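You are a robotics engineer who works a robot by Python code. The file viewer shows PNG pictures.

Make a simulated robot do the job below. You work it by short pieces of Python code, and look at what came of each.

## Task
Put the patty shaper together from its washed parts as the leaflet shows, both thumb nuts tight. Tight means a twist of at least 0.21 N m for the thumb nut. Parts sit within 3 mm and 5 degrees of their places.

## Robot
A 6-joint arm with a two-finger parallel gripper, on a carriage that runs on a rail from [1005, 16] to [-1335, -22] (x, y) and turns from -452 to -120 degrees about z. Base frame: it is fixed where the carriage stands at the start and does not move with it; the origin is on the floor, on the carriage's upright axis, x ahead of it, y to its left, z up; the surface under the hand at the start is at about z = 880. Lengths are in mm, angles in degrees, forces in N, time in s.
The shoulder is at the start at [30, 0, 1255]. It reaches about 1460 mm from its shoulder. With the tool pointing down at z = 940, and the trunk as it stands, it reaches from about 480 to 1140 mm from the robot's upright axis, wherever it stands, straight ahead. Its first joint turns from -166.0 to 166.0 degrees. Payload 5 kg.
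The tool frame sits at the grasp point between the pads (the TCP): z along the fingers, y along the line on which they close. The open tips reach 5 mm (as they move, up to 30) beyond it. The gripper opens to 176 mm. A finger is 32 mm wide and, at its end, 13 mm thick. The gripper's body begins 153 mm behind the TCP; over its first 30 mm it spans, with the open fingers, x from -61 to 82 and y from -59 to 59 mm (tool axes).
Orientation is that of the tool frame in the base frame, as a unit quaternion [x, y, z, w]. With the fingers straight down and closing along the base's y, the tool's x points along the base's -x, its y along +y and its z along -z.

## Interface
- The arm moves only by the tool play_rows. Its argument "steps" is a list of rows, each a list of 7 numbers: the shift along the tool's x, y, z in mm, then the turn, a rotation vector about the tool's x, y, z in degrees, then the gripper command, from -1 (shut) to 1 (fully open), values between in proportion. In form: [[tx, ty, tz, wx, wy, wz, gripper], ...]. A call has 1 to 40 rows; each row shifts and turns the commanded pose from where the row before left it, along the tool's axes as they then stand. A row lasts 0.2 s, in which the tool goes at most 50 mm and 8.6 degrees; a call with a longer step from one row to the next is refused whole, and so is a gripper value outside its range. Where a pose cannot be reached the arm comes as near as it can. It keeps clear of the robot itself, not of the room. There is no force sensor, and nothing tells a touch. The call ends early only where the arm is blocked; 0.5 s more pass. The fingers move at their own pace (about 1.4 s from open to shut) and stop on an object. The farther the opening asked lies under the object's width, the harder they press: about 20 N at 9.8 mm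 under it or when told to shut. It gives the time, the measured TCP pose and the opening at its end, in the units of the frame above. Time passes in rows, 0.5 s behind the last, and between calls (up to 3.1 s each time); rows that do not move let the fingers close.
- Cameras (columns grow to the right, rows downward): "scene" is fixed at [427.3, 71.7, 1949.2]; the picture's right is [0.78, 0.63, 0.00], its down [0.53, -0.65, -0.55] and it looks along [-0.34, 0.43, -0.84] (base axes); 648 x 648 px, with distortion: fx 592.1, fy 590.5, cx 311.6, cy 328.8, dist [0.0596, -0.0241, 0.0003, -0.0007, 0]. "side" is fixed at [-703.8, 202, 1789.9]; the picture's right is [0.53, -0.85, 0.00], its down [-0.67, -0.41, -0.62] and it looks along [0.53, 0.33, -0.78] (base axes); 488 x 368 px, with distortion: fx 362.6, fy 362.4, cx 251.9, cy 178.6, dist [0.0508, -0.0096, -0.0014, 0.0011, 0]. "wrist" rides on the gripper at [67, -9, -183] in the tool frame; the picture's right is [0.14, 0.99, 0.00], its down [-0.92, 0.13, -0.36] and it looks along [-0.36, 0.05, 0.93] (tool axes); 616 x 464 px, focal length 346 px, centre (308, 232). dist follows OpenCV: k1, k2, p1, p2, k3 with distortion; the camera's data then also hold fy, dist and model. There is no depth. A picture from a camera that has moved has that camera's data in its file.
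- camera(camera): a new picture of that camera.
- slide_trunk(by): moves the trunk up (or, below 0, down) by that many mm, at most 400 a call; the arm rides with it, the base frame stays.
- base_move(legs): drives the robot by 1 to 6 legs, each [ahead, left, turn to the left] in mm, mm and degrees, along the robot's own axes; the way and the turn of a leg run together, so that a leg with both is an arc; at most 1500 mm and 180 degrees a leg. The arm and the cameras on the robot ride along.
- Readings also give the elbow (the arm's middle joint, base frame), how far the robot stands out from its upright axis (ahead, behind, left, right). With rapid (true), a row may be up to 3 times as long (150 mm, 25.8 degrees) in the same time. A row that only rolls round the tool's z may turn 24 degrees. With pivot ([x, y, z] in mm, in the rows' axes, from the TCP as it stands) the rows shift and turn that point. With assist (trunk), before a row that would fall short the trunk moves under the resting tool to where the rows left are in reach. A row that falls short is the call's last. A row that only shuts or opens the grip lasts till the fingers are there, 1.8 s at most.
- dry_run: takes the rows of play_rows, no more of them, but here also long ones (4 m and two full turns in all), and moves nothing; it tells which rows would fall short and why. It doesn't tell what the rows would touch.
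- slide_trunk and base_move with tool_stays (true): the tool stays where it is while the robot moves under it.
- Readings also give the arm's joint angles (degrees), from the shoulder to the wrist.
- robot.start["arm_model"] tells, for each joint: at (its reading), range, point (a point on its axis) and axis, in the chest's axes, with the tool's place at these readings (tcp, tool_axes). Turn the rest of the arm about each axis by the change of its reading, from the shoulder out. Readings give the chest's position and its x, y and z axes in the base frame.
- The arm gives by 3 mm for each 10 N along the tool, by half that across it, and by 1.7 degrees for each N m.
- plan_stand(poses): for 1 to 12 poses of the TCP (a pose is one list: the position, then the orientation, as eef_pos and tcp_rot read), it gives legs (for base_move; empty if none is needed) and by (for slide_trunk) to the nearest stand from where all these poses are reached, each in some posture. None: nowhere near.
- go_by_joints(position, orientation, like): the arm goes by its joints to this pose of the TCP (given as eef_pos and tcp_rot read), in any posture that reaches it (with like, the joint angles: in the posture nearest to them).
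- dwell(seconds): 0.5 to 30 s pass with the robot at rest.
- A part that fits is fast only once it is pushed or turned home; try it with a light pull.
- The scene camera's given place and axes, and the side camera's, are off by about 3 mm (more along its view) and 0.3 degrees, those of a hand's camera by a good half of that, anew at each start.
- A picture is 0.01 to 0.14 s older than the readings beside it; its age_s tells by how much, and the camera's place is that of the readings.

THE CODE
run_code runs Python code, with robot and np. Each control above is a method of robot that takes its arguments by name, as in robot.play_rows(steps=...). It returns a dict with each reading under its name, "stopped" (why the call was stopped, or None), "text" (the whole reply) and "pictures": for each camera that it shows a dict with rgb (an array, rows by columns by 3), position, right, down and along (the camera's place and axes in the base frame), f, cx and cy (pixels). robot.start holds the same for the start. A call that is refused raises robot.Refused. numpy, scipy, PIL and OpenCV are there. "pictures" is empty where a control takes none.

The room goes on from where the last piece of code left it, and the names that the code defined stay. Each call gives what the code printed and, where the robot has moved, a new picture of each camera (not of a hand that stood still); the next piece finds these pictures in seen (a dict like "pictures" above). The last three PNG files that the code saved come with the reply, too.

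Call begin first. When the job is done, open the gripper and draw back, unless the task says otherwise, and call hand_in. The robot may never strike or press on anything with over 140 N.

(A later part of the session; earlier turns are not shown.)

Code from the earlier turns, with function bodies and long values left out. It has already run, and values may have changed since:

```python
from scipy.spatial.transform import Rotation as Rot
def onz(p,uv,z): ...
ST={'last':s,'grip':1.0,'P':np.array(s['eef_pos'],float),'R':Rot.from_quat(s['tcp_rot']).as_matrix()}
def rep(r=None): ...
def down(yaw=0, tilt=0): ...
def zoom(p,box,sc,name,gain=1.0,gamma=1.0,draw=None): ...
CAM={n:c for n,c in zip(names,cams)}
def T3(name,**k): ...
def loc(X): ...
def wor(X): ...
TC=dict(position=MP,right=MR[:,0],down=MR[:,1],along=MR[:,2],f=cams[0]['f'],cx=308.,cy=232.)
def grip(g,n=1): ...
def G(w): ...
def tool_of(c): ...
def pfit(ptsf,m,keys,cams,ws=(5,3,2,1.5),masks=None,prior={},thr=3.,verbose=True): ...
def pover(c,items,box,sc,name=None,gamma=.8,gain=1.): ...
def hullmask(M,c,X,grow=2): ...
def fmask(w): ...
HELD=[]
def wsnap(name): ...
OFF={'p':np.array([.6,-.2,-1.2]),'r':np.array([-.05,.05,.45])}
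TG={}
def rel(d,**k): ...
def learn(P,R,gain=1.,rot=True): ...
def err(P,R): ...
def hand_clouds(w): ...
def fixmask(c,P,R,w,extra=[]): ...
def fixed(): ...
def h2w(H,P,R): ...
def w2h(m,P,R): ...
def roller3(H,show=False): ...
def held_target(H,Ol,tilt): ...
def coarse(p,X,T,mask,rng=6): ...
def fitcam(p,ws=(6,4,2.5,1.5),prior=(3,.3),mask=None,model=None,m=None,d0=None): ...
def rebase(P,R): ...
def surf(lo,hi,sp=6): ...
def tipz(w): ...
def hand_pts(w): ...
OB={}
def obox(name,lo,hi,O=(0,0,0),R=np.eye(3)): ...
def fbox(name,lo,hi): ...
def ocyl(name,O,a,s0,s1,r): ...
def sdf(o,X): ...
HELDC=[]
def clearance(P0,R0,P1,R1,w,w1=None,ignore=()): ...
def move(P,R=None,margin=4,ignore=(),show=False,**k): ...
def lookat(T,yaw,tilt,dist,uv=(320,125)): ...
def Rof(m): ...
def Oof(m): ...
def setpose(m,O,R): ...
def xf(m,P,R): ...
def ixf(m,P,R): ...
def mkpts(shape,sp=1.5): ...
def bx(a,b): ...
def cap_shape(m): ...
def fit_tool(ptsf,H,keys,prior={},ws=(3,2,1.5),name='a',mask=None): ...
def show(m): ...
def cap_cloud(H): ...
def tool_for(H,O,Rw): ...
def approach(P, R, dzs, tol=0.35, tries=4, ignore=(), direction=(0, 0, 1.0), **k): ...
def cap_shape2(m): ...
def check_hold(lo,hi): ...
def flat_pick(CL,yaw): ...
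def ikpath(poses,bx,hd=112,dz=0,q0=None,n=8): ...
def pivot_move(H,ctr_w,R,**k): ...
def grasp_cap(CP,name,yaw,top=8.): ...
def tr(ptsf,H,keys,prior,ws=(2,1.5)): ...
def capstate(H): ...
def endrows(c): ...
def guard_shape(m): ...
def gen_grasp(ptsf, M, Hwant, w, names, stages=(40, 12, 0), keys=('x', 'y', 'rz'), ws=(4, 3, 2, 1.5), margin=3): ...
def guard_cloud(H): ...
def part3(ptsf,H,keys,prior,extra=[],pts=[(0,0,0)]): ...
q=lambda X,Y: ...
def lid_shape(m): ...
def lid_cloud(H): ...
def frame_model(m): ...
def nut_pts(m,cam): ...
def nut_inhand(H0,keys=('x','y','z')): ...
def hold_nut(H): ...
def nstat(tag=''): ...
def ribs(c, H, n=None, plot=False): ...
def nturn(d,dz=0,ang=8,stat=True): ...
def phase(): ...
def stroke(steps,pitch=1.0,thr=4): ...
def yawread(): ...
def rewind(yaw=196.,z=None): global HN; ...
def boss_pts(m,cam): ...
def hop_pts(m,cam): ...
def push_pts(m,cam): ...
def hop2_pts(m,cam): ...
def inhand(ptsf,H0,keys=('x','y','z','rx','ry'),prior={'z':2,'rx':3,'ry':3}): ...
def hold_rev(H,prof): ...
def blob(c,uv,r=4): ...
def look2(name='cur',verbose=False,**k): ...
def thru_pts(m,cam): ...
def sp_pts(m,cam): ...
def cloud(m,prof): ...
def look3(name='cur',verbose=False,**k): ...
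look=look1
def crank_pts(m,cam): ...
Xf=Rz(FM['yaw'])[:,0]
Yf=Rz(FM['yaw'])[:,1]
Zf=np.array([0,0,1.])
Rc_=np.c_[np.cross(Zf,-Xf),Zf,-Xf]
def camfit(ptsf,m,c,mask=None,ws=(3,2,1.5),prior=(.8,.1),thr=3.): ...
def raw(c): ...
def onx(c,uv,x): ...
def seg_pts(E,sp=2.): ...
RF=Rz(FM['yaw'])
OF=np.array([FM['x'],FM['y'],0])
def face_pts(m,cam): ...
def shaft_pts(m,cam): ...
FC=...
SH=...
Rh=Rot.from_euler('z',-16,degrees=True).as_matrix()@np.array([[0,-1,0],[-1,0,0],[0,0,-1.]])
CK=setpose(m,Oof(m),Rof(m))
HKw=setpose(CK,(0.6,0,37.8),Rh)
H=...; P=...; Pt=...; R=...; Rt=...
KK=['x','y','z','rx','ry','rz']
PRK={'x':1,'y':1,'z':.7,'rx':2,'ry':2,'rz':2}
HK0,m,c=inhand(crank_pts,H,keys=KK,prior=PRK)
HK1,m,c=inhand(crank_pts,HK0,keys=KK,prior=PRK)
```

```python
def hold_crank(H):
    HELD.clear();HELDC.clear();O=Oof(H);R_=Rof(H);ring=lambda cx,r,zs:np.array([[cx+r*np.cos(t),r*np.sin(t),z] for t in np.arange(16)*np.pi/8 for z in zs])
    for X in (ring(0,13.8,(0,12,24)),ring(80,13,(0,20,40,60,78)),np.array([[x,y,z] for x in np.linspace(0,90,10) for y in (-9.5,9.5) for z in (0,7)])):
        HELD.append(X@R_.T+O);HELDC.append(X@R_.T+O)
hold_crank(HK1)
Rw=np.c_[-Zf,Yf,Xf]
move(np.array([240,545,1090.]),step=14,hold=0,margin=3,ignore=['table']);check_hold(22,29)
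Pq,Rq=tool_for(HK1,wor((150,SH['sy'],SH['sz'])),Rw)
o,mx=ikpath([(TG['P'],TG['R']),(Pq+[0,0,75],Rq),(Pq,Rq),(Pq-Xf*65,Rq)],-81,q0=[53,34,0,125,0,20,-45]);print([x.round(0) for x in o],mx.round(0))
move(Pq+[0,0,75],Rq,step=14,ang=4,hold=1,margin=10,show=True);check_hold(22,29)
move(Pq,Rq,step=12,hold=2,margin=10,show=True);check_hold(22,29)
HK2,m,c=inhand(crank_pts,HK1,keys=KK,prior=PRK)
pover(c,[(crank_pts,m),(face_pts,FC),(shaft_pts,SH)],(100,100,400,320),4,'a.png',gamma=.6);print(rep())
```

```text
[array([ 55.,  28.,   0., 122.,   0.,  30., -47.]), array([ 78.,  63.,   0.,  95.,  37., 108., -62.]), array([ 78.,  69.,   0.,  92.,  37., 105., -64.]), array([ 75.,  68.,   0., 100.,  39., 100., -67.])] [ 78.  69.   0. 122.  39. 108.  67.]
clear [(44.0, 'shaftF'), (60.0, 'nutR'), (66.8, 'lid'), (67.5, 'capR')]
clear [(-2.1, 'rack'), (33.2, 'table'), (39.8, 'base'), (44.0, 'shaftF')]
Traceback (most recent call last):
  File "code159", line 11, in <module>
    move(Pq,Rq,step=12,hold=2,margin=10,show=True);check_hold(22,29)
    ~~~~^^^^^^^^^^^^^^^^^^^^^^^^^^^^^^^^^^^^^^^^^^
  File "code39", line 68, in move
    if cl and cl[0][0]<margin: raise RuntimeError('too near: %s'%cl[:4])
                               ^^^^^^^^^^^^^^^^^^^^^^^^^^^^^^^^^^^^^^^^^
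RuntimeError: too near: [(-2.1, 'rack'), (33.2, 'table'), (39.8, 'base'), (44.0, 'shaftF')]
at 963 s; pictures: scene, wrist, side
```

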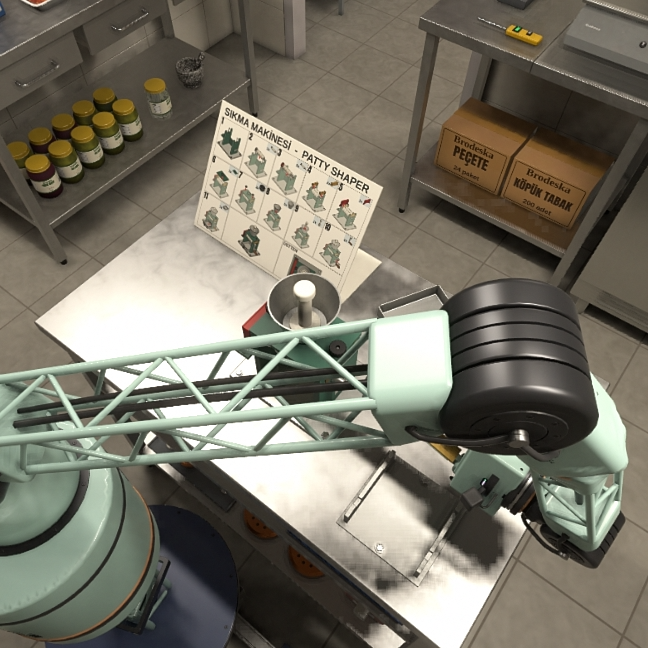

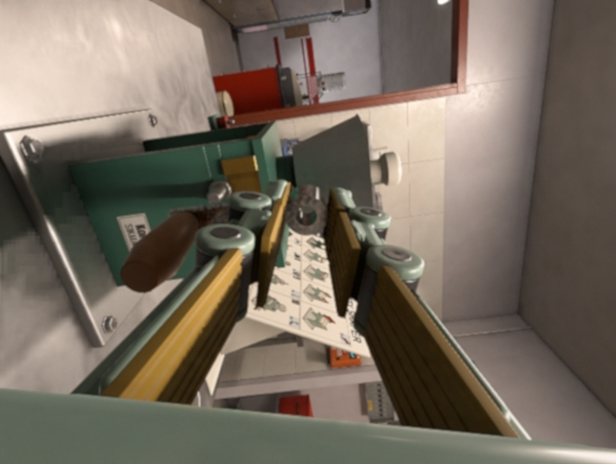

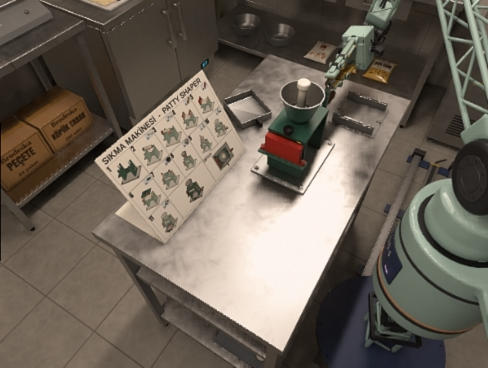

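```python
sc,sd=fixed()
zoom(CAM['k1'],(360,0,450,60),10,'a.png');zoom(CAM['k0'],(350,40,420,100),10,'b.png');zoom(sc,(400,420,630,600),4,'c.png',gamma=.6)
print(TG['R'].round(2))
```

```text
[[-0.   0.  -1. ]
 [-1.   0.3  0. ]
 [ 0.3  1.   0. ]]
at 963 s; pictures: a.png, b.png, c.png
```

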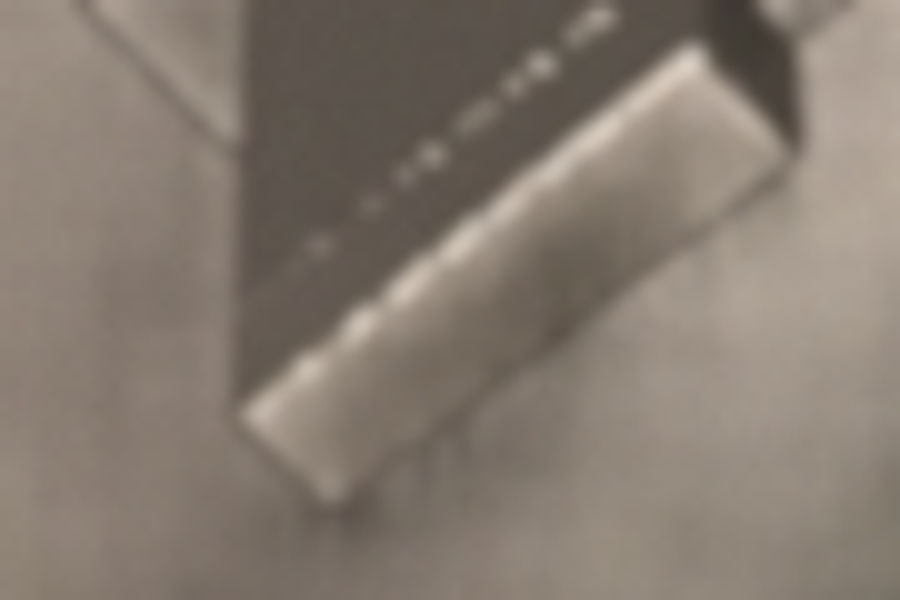

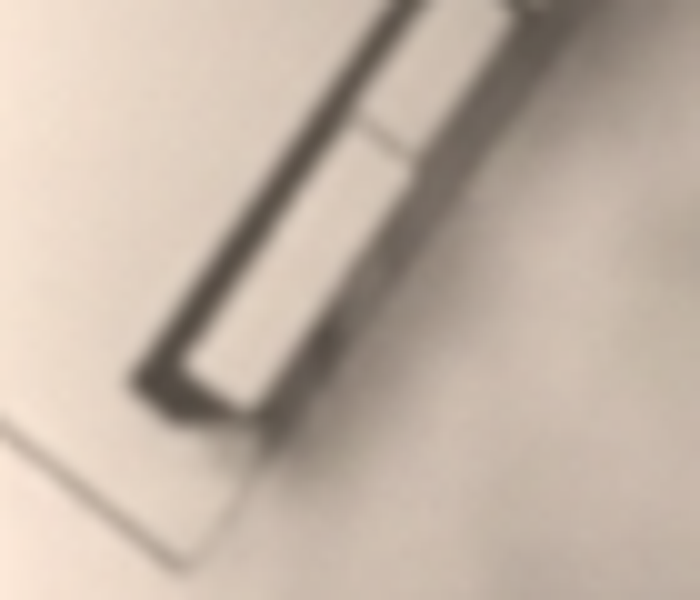

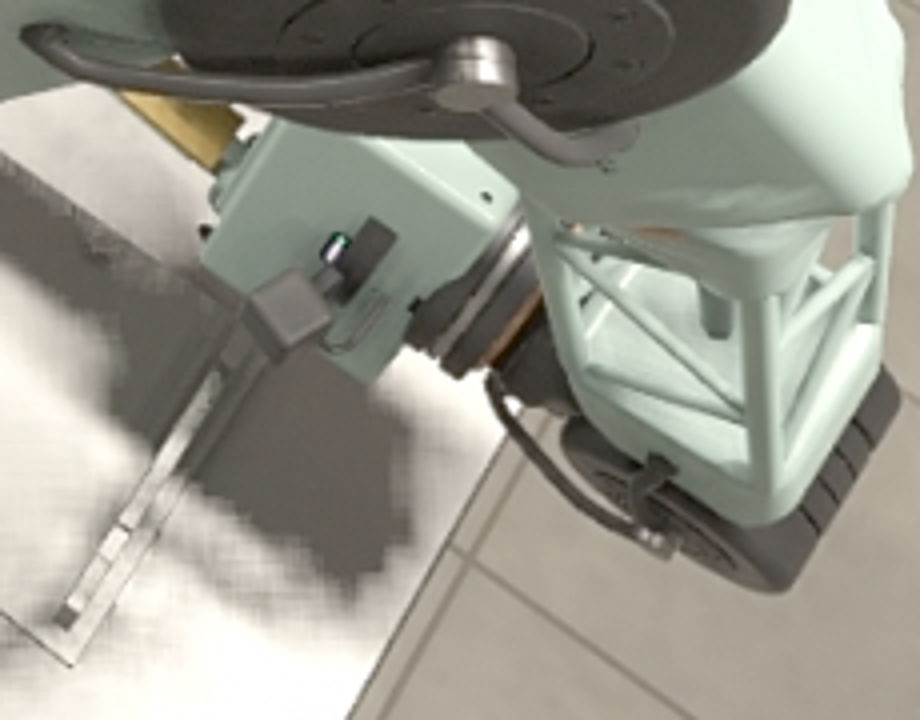

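```python
T3('rackc1',k1=(360+24.0-.5,41.5-.5),k0=(350+18.5-.5,40+36.8-.5));T3('rackc2',k1=(360+33.5-.5,50.5-.5),k0=(350+25.0-.5,40+41-.5))
HK2,m,c=inhand(crank_pts,HK1,keys=KK,prior=PRK);hold_crank(HK2)
Pq,Rq=tool_for(HK2,wor((127,SH['sy'],SH['sz'])),Rw)
print(clearance(Pq+[0,0,75],Rq,Pq,Rq,25.5)[:5])
move(Pq+[0,0,75],Rq,step=12,margin=10);move(Pq,Rq,step=12,hold=2,margin=10,show=True);check_hold(22,29)
HK2,m,c=inhand(crank_pts,HK2,keys=KK,prior=PRK)
pover(c,[(crank_pts,m),(face_pts,FC),(shaft_pts,SH)],(100,100,400,320),4,'a.png',gamma=.6);print(rep())
```

```text
rackc1 [295.  479.8 920.6] local [237.3 -35.5 920.6] [[-0.8, -0.2], [0.4, -0.0]]
rackc2 [288.2 479.2 921.2] local [230.5 -35.9 921.2] [[-0.3, -0.1], [0.1, -0.0]]
in hand ([1.09, 0.05, 39.07], [178.25, -0.58, -105.87]) open 25.5
[(17.4, 'rack'), (21.0, 'shaftF'), (30.9, 'base'), (37.8, 'table'), (40.7, 'nutR')]
clear [(17.4, 'rack'), (21.0, 'shaftF'), (30.9, 'base'), (37.8, 'table')]
in hand ([0.53, 0.37, 39.18], [178.34, -1.31, -105.87]) open 25.5
t 965.3 pos [ 223.5  491.8 1014.6] cmd [ 222.   490.  1014.9] drot [-0.07, -0.41, 0.11] open 25.5 q [77.0, 68.0, 0.0, 95.6, 37.2, 102.6, -64.2] stop None
None
at 965 s; pictures: scene, wrist, side, a.png
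```

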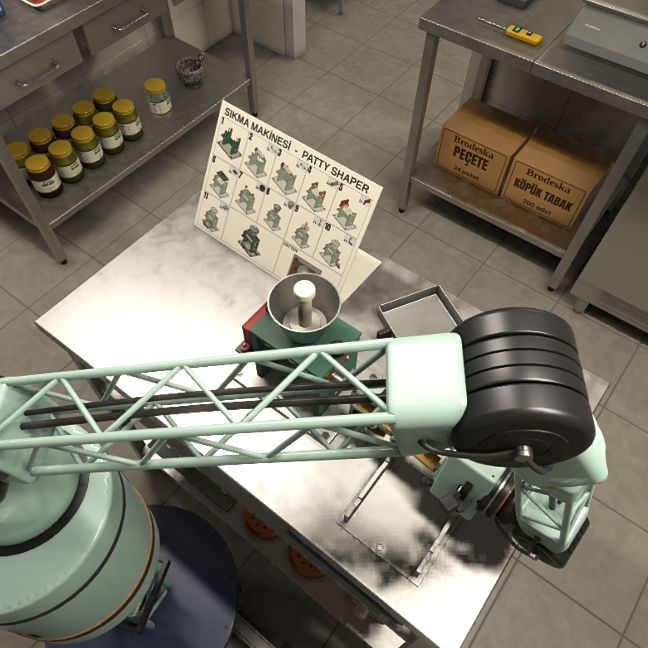

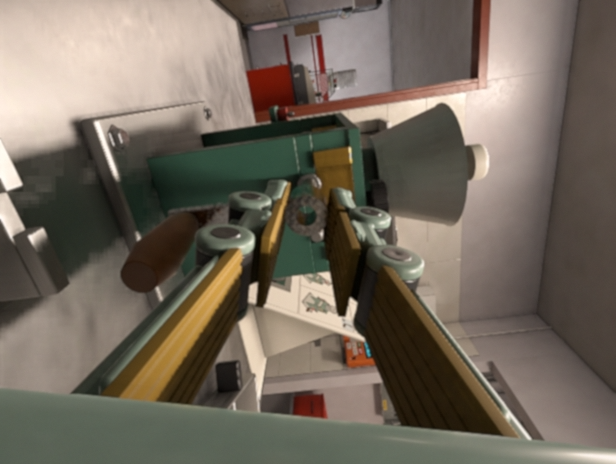

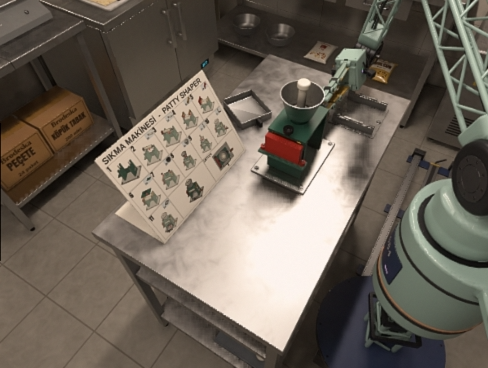

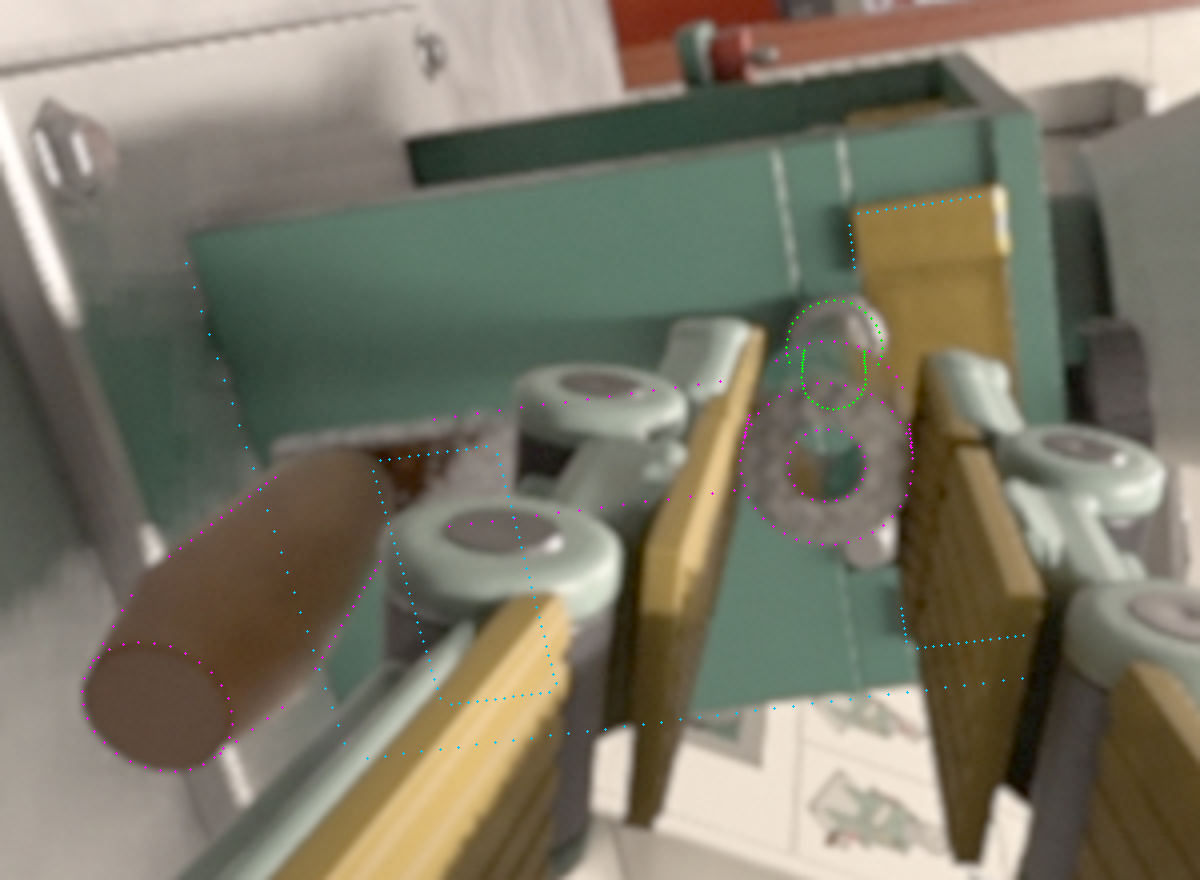

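```python
for nm,H_ in (('want',HKw),('0',HK0),('1',HK1),('2',HK2)): print(nm,'axis in tool',np.degrees(-Rof(H_)[:2,2]).round(2),'top',(Oof(H_)+Rof(H_)[:,2]*23.1).round(2),'bottom',Oof(H_).round(2),'handle top',(Oof(H_)+Rof(H_)@[80.16,0,77.38]).round(1))
def face2_pts(m,cam):
    X,T,V=face_pts(m,cam);X2,T2,V2=shaft_pts(SH,cam);V2=V2.copy();V2[:52]=False
    X3,T3_=seg_pts([((-78.8,-59.5,895),(-78.8,-59.5,970),14),((81.3,-52,1056.5),(81.3,-20,1056.5),10),((78.8,-59.5,915),(78.8,-59.5,1000),16),((-70,-60,1056.5),(70,-60,1056.5),12)])
    return np.vstack([X,X2,X3@RF.T+OF]),np.vstack([T,T2,T3_@RF.T]),np.r_[V,V2,np.ones(len(X3),bool)]
def look4(name='cur',verbose=False,**k):
    c=wsnap(name);P0,R0=tool_of(c);M=fmask(c['open'])
    for X in HELD: hullmask(M,TC,X)
    c,d,n,e=camfit(face2_pts,FC,c,M,ws=(3.5,2.5,1.5,1.2),prior=(1.,.1));CAM[name]=c;P,R=tool_of(c);ST['fit']=(np.round(P-P0,2).tolist(),n,round(e,2));return P,R
look=look4
Pt,Rt=look();print(err(Pt,Rt),ST['fit']);c=CAM['cur']
for zfix in (37.6,38.4,39.2):
    H0=setpose(HK2,(.8,0,zfix),Rof(HKw));mm=pfit(crank_pts,xf(H0,Pt,Rt),['x','y','rx','ry','rz'],[c],masks=[fmask(25.5)],ws=(4,3,2,1.5,1.2));H_=ixf(mm,Pt,Rt)
    print(zfix,'axis in tool',np.degrees(-Rof(H_)[:2,2]).round(2),'top',(Oof(H_)+Rof(H_)[:,2]*23.1).round(2),'bottom',Oof(H_).round(2))
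pover(c,[(crank_pts,mm),(face2_pts,FC)],(100,100,400,320),4,'a.png',gamma=.6)
pover(c,[(crank_pts,mm),(face2_pts,FC)],(270,160,345,250),11,'b.png',gamma=.6)
```

```text
want axis in tool [-0. -0.] top [ 0.6  0.  14.7] bottom [ 0.6  0.  37.8] handle top [-21.5 -77.1 -39.6]
0 axis in tool [-0.4 -1.1] top [ 1.   0.5 15.1] bottom [ 0.9  0.  38.2] handle top [-20.2 -75.7 -40.8]
1 axis in tool [ 1.6 -0.8] top [ 0.4  0.  15.7] bottom [ 1.  -0.3 38.8] handle top [-22.6 -76.4 -39. ]
2 axis in tool [1.9 0.8] top [-0.2  0.1 16.1] bottom [ 0.5  0.4 39.2] handle top [-24.  -77.8 -36.3]
(array([-1.1,  0.8, -1.7]), array([-0.2, -0.1,  0. ])) ([0.14, 0.92, -0.99], 72, 0.21)
{'x': 182.98, 'y': 492.52, 'rx': -1.57, 'ry': 1.03, 'rz': -0.08} n 74 med 0.22
37.6 axis in tool [1.8 0.6] top [-0.3 -0.1 16.4] bottom [ 0.4  0.1 39.5]
{'x': 182.96, 'y': 492.53, 'rx': -1.58, 'ry': 1.05, 'rz': -0.08} n 75 med 0.24
38.4 axis in tool [1.8 0.6] top [-0.3 -0.1 16.4] bottom [ 0.4  0.1 39.5]
{'x': 182.95, 'y': 492.53, 'rx': -1.58, 'ry': 1.04, 'rz': -0.08} n 75 med 0.24
39.2 axis in tool [1.8 0.6] top [-0.3 -0.1 16.4] bottom [ 0.4  0.1 39.5]
at 965 s; pictures: a.png, b.png
```

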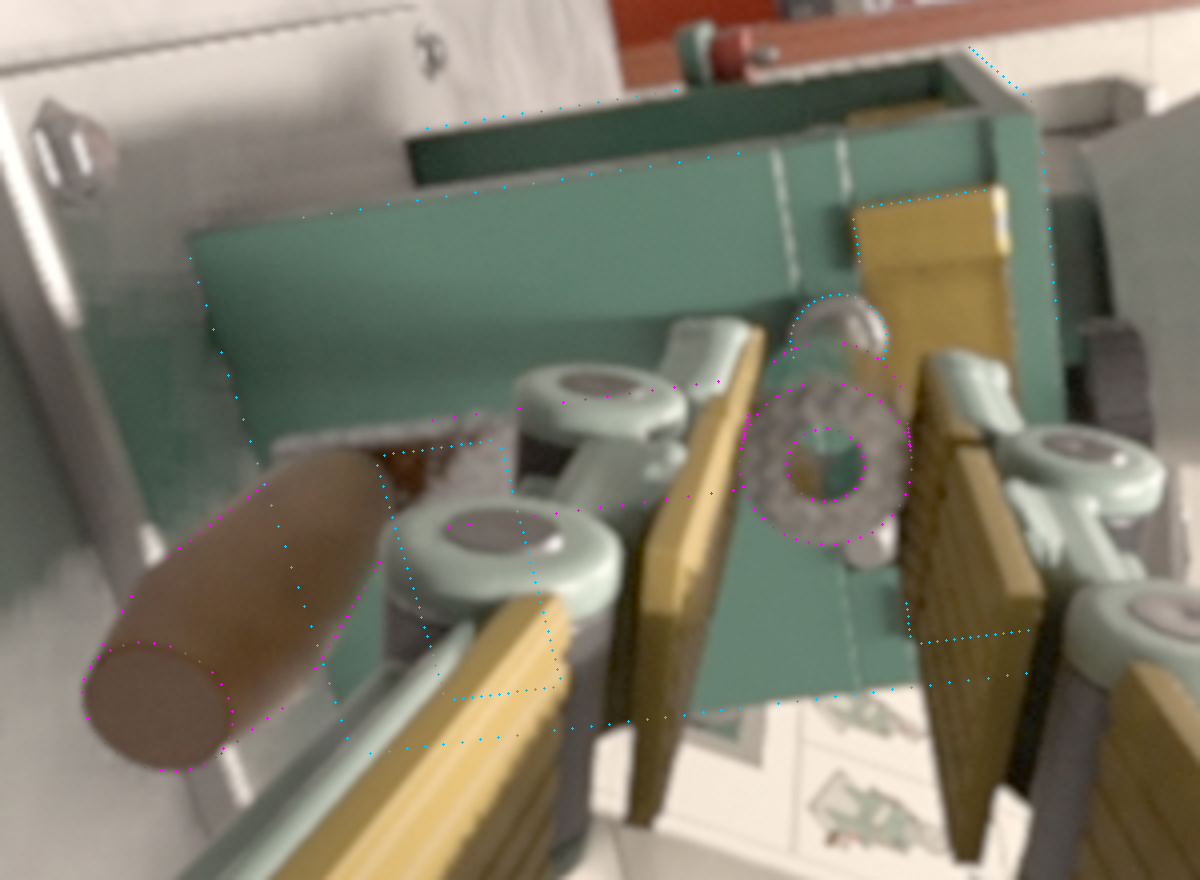

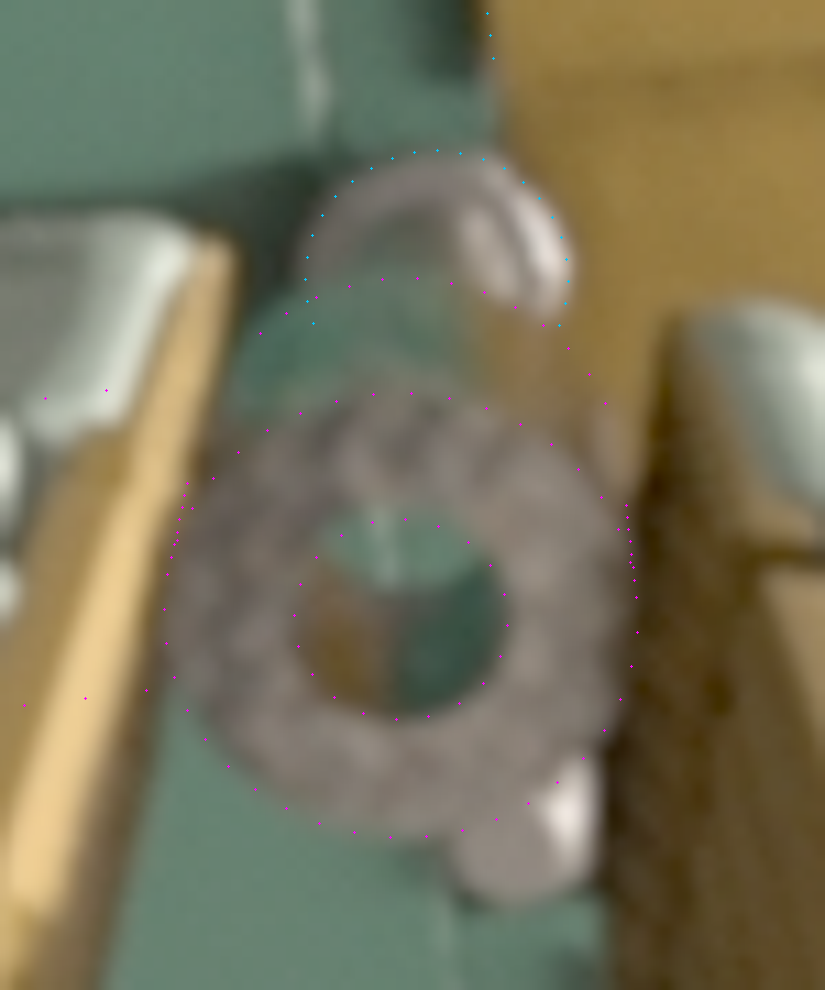

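```python
ax=np.array([-np.radians(2.0),-np.radians(1.0),-1]);ax/=np.linalg.norm(ax)
a0=Rof(HK2)[:,0];a0=a0-ax*(a0@ax);a0/=np.linalg.norm(a0)
HK3=setpose(HK2,(0.75,0.25,39.0),np.c_[a0,np.cross(ax,a0),ax]);hold_crank(HK3)
Pq,Rq=tool_for(HK3,wor((106.5,SH['sy'],SH['sz'])),Rw)
IGC=['shaftF','capR','wallR','postFR','lid']
Pt,Rt=approach(Pq,Rq,[17,12,7,3],tol=.35,tries=4,ignore=IGC,direction=Xf)
print(loc(Pt+Rt@Oof(HK3)));c=CAM['cur']
pover(c,[(crank_pts,xf(HK3,Pt,Rt)),(face2_pts,FC),(shaft_pts,SH)],(270,160,345,250),11,'b.png',gamma=.6);print(rep())
```

```text
dz 17 err [-0.63, 0.45, -1.29] [-0.29, -0.05, -0.12] ([-0.25, 0.61, -0.95], 78, 0.23)
 dz 12 err [-0.98, -0.23, -0.47] [0.11, 0.17, 0.44] ([0.25, 0.35, -2.84], 68, 0.16)
 dz 7 err [0.22, 0.81, 0.08] [0.17, 0.16, 0.02] ([-0.41, 0.28, -1.37], 86, 0.28)
 dz 3 err [-0.91, -1.27, 0.54] [-0.19, -0.17, -0.21] ([0.44, 1.72, -2.15], 58, 0.14)
 dz 3 err [0.89, 0.4, 0.22] [0.15, 0.12, -0.06] ([-0.51, 0.18, -1.48], 69, 0.17)
 dz 3 err [0.35, 0.39, -0.22] [0.11, 0.21, 0.02] ([0.02, 0.43, -1.93], 77, 0.31)
 dz 3 err [-0.67, -0.3, 0.24] [-0.25, -0.16, -0.06] ([-0.17, 1.81, -1.5], 69, 0.24)
 dz 3 err [-0.74, -0.5, -0.6] [0.16, 0.17, -0.15] ([-0.08, 0.78, -2.29], 60, 0.17)
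[ 108.7  -22.7 1013.4]
t 972.6 pos [ 206.7  489.4 1015.3] cmd [ 205.9  489.1 1016.5] drot [-0.11, -0.05, -0.06] open 25.5 q [76.4, 67.1, 0.0, 98.1, 37.5, 100.6, -65.3] stop None
None
at 973 s; pictures: scene, wrist, side, b.png
```

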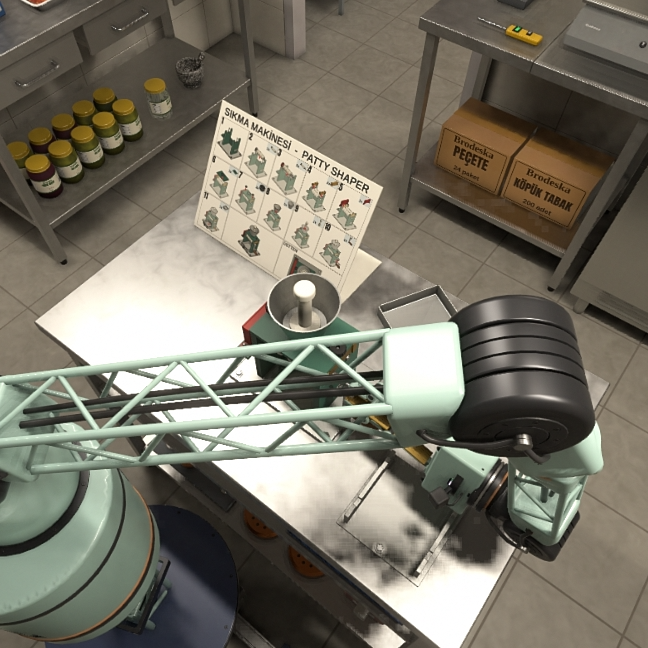

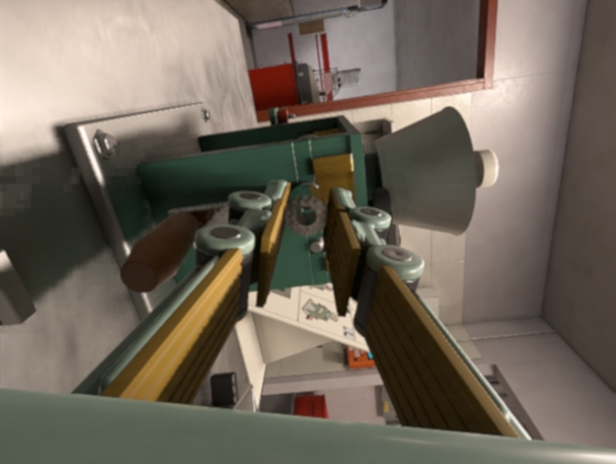

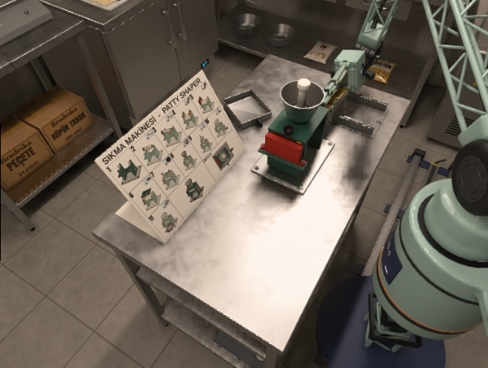

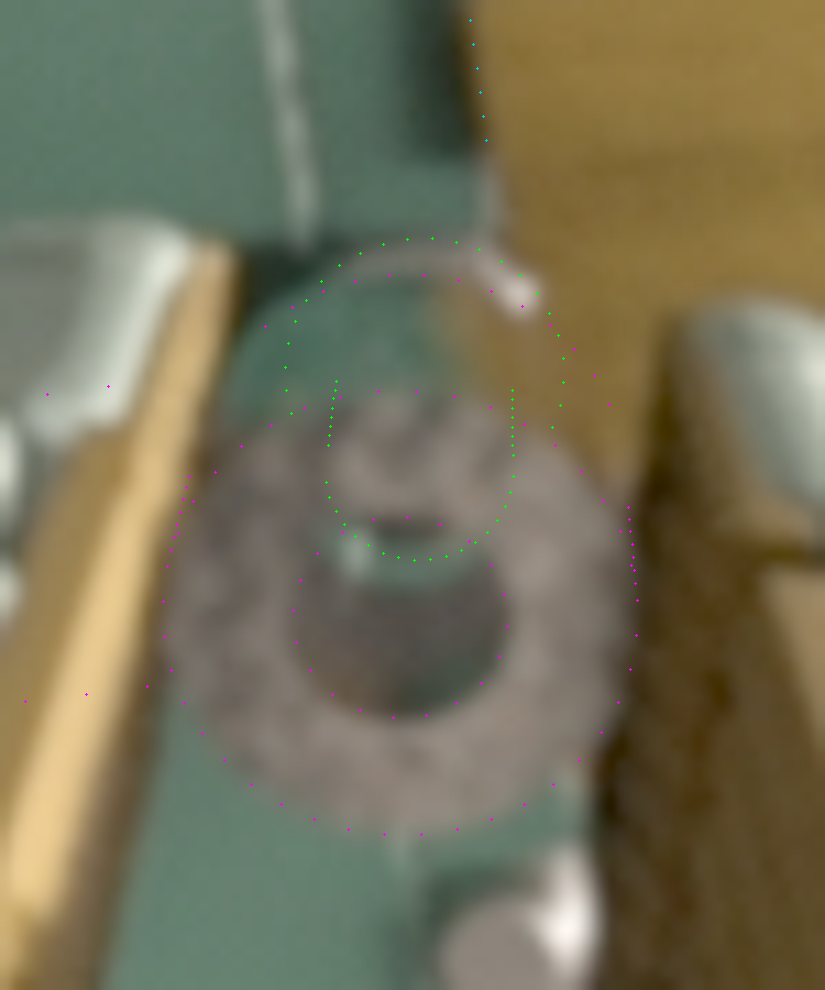

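```python
OFF['p']=OFF['p']+np.array([0,0.1,-0.3])
def cstat(tag):
    Pt,Rt=look();c=CAM['cur'];e,er=err(Pt,Rt);mm=pfit(crank_pts,xf(HK3,Pt,Rt),KK,[c],masks=[fmask(c['open'])],ws=(3,2,1.5,1.2),prior=PRK,verbose=False);H_=ixf(mm,Pt,Rt)
    print(tag,'hub',np.round(loc(Pt+Rt@Oof(HK3)),1).tolist(),'err',np.round(e,1).tolist(),np.round(er,1).tolist(),'hand',Oof(H_).round(1),np.degrees(-Rof(H_)[:2,2]).round(1),'read',ST['last']['eef_pos'],c['open'],ST['fit'][1:]);return Pt,Rt,e,mm
for dx in (0,-3,-6,-10):
    move(Pq+Xf*dx,Rq,step=3,hold=1,ignore=IGC,margin=1);Pt,Rt,e,mm=cstat(dx)
    if e@Xf>2.8: print('held up');break
c=CAM['cur'];zoom(c,(270,160,345,250),11,'b.png',gamma=.6)
```

```text
0 hub [106.6, -21.8, 1013.9] err [0.1, 0.4, -0.1] [0.1, 0.1, -0.1] hand [ 0.7 -0.2 39.5] [ 2.9 -0.7] read [204.4, 489.8, 1016.1] 25.5 (65, 0.19)
-3 hub [103.6, -22.1, 1014.3] err [0.1, 0.1, 0.4] [0.2, 0.0, -0.1] hand [ 1.1 -0.1 39.2] [ 3.1 -0.4] read [201.2, 490.6, 1015.9] 25.5 (58, 0.12)
-6 hub [101.6, -22.8, 1014.0] err [1.1, -0.5, 0.2] [0.2, 0.0, -0.0] hand [ 1.1 -0.  39.2] [ 3.1 -0.4] read [198.9, 488.9, 1017.3] 25.5 (67, 0.18)
-10 hub [97.3, -23.0, 1013.9] err [0.8, -0.5, 0.0] [0.0, 0.1, 0.2] hand [ 1.  -0.1 39.5] [ 3.3 -0.4] read [194.7, 488.6, 1015.6] 25.5 (69, 0.33)
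at 976 s; pictures: scene, wrist, side, b.png
```

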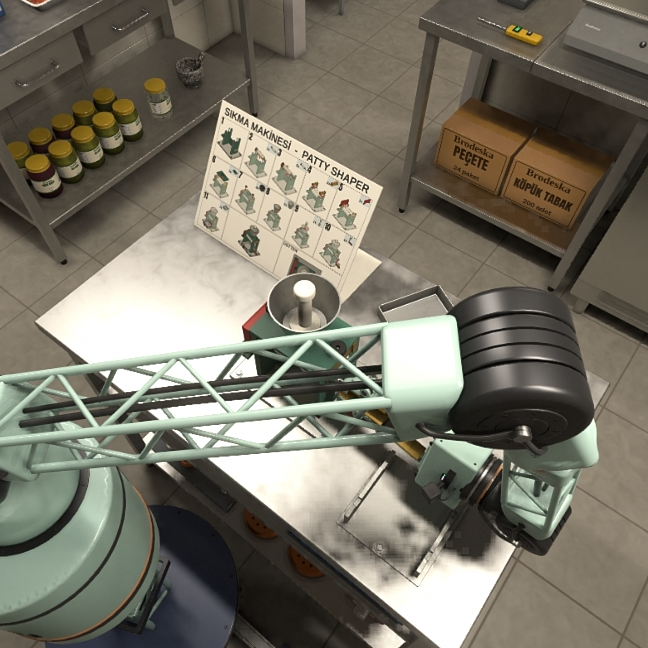

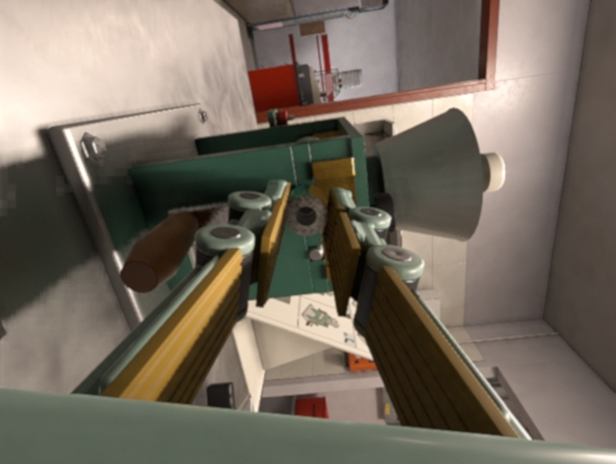

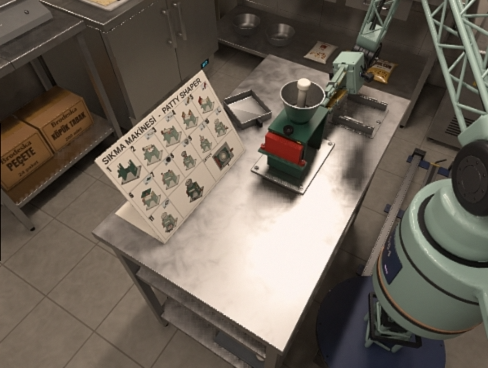

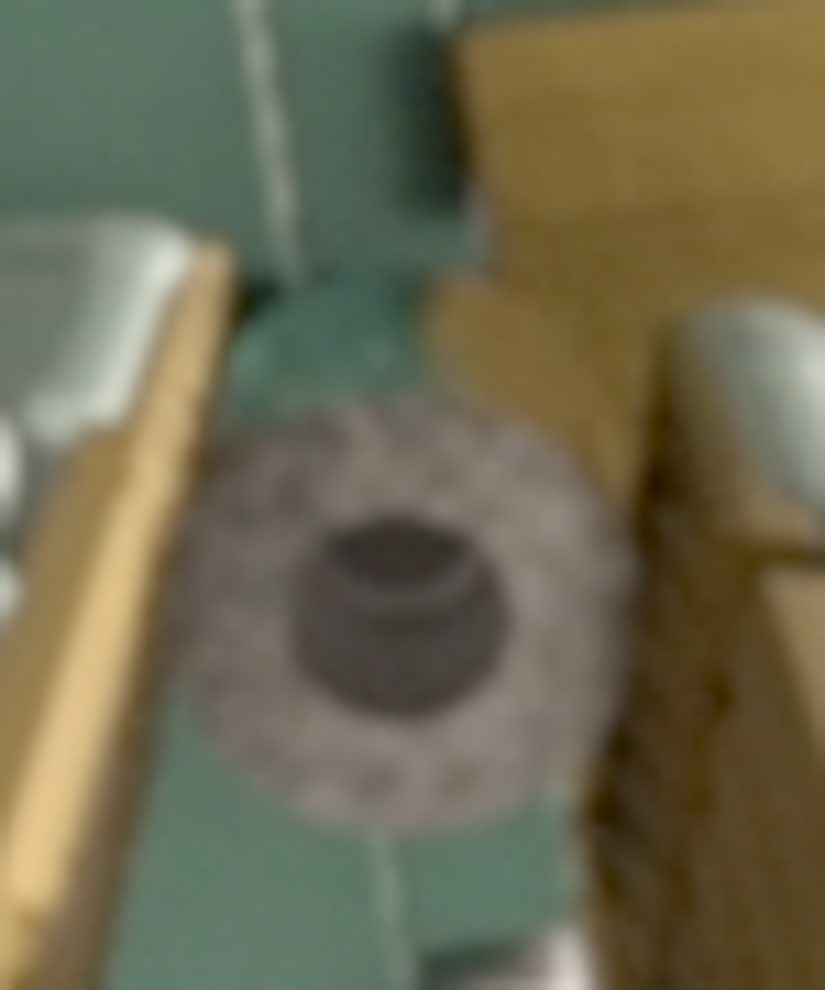

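```python
for dx in (-14,-18,-21,-23.5,-26):
    move(Pq+Xf*dx,Rq,step=3,hold=1,ignore=IGC,margin=1);Pt,Rt,e,mm=cstat(dx)
    if e@Xf>3.5: print('held up');break
c=CAM['cur'];zoom(c,(270,160,345,250),11,'b.png',gamma=.6);print(loc(Oof(mm)),np.degrees(np.arcsin(RF.T@Rof(mm))).round(1))
```

```text
-14 hub [92.8, -23.2, 1013.3] err [0.3, -0.9, -0.6] [0.2, 0.2, 0.0] hand [ 0.6 -0.  39.8] [ 2.4 -0.4] read [189.9, 488.1, 1015.9] 25.5 (58, 0.14)
-18 hub [88.9, -23.0, 1013.8] err [0.4, -0.6, -0.1] [0.0, -0.0, 0.2] hand [ 0.7 -0.3 39.2] [ 1.9 -0.7] read [186.4, 488.6, 1017.1] 25.5 (57, 0.2)
-21 hub [85.8, -22.9, 1013.2] err [0.3, -0.4, -0.7] [0.1, 0.1, 0.3] hand [ 0.7 -0.2 39.1] [ 1.8 -0.6] read [182.4, 488.6, 1014.6] 25.5 (57, 0.14)
-23.5 hub [83.2, -22.9, 1013.3] err [0.2, -0.5, -0.7] [0.2, 0.1, 0.1] hand [ 0.6 -0.2 39.2] [ 1.9 -0.5] read [180.4, 489.4, 1015.8] 25.5 (59, 0.16)
-26 hub [82.8, -22.7, 1013.3] err [2.3, -0.3, -0.7] [0.2, 0.2, 0.1] hand [ 0.2  0.2 39.3] [0.7 0.5] read [180.2, 489.5, 1015.8] 25.5 (61, 0.14)
[  82.5  -22.2 1013.1] [[  0.6   1.   88.8]
 [ -0.1  88.9  -1. ]
 [-89.3  -0.1   0.6]]
at 979 s; pictures: scene, wrist, side, b.png
```

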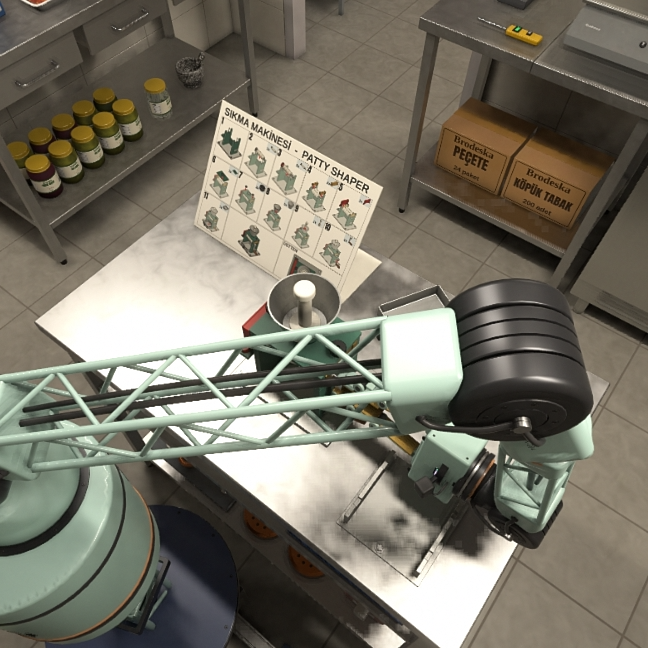

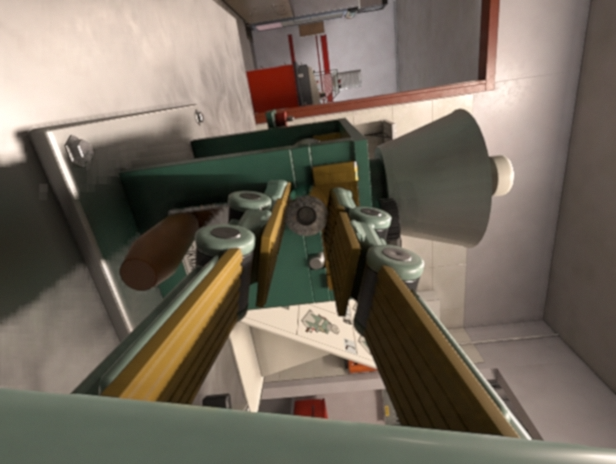

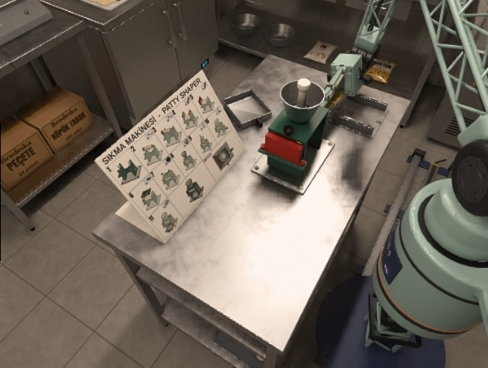

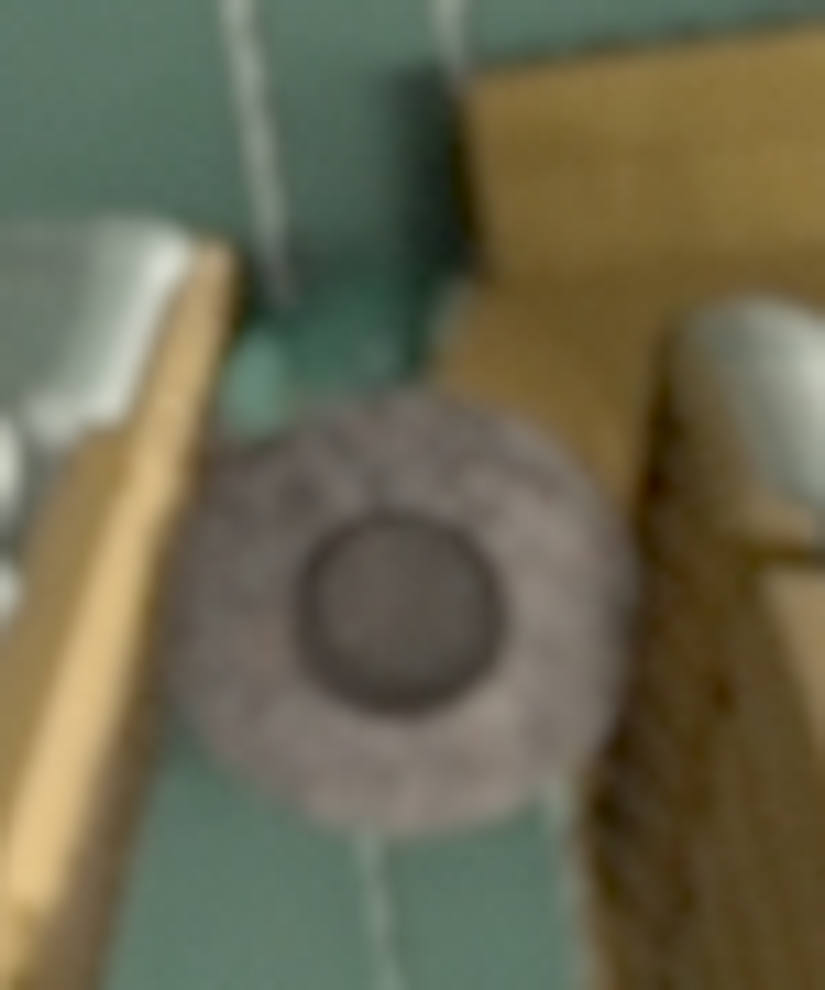

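```python
for dx in (-28.5,-31,-26,-23.5,-21.5,-19.5):
    move(Pq+Xf*dx,Rq,step=3,hold=2,ignore=IGC+['rollerF'],margin=-3);Pt,Rt,e,mm=cstat(dx)
    if dx==-31: zoom(CAM['cur'],(270,160,345,250),11,'a.png',gamma=.6)
c=CAM['cur'];zoom(c,(270,160,345,250),11,'b.png',gamma=.6);print(loc(Oof(mm)),np.degrees(np.arcsin(RF.T@Rof(mm))).round(1))
```

```text
-28.5 hub [83.4, -22.8, 1014.7] err [5.4, -0.4, 0.8] [0.2, 0.0, 0.1] hand [ 0.1  0.2 39.2] [0.7 0.6] read [180.2, 489.4, 1016.1] 25.5 (57, 0.29)
-31 hub [83.6, -23.3, 1014.3] err [8.1, -0.8, 0.5] [0.2, -0.0, 0.1] hand [-0.1  0.4 38.7] [1.  1.4] read [179.7, 488.9, 1016.0] 25.5 (64, 0.46)
-26 hub [81.8, -22.8, 1013.8] err [1.3, -0.4, 0.1] [0.2, -0.2, 0.1] hand [ 0.1  0.3 38.5] [0.7 1. ] read [179.7, 489.0, 1016.5] 25.5 (60, 0.15)
-23.5 hub [82.6, -23.0, 1013.6] err [-0.3, -0.6, -0.2] [0.2, -0.0, 0.2] hand [ 0.   0.3 38.6] [0.7 1. ] read [179.9, 489.0, 1016.0] 25.5 (51, 0.17)
-21.5 hub [84.2, -23.0, 1013.4] err [-0.8, -0.6, -0.5] [0.2, 0.1, 0.2] hand [-0.2  0.2 38.8] [0.8 0.8] read [181.5, 488.9, 1015.6] 25.5 (58, 0.13)
-19.5 hub [84.0, -23.0, 1013.4] err [-2.9, -0.6, -0.5] [0.2, 0.1, 0.2] hand [-0.1  0.2 38.6] [0.8 0.8] read [181.5, 488.9, 1015.6] 25.5 (60, 0.13)
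[  84.4  -22.2 1013.2] [[  0.4   0.9  89.2]
 [ -0.3  88.9  -0.9]
 [-89.7  -0.3   0.4]]
at 983 s; pictures: scene, wrist, side, a.png, b.png
```

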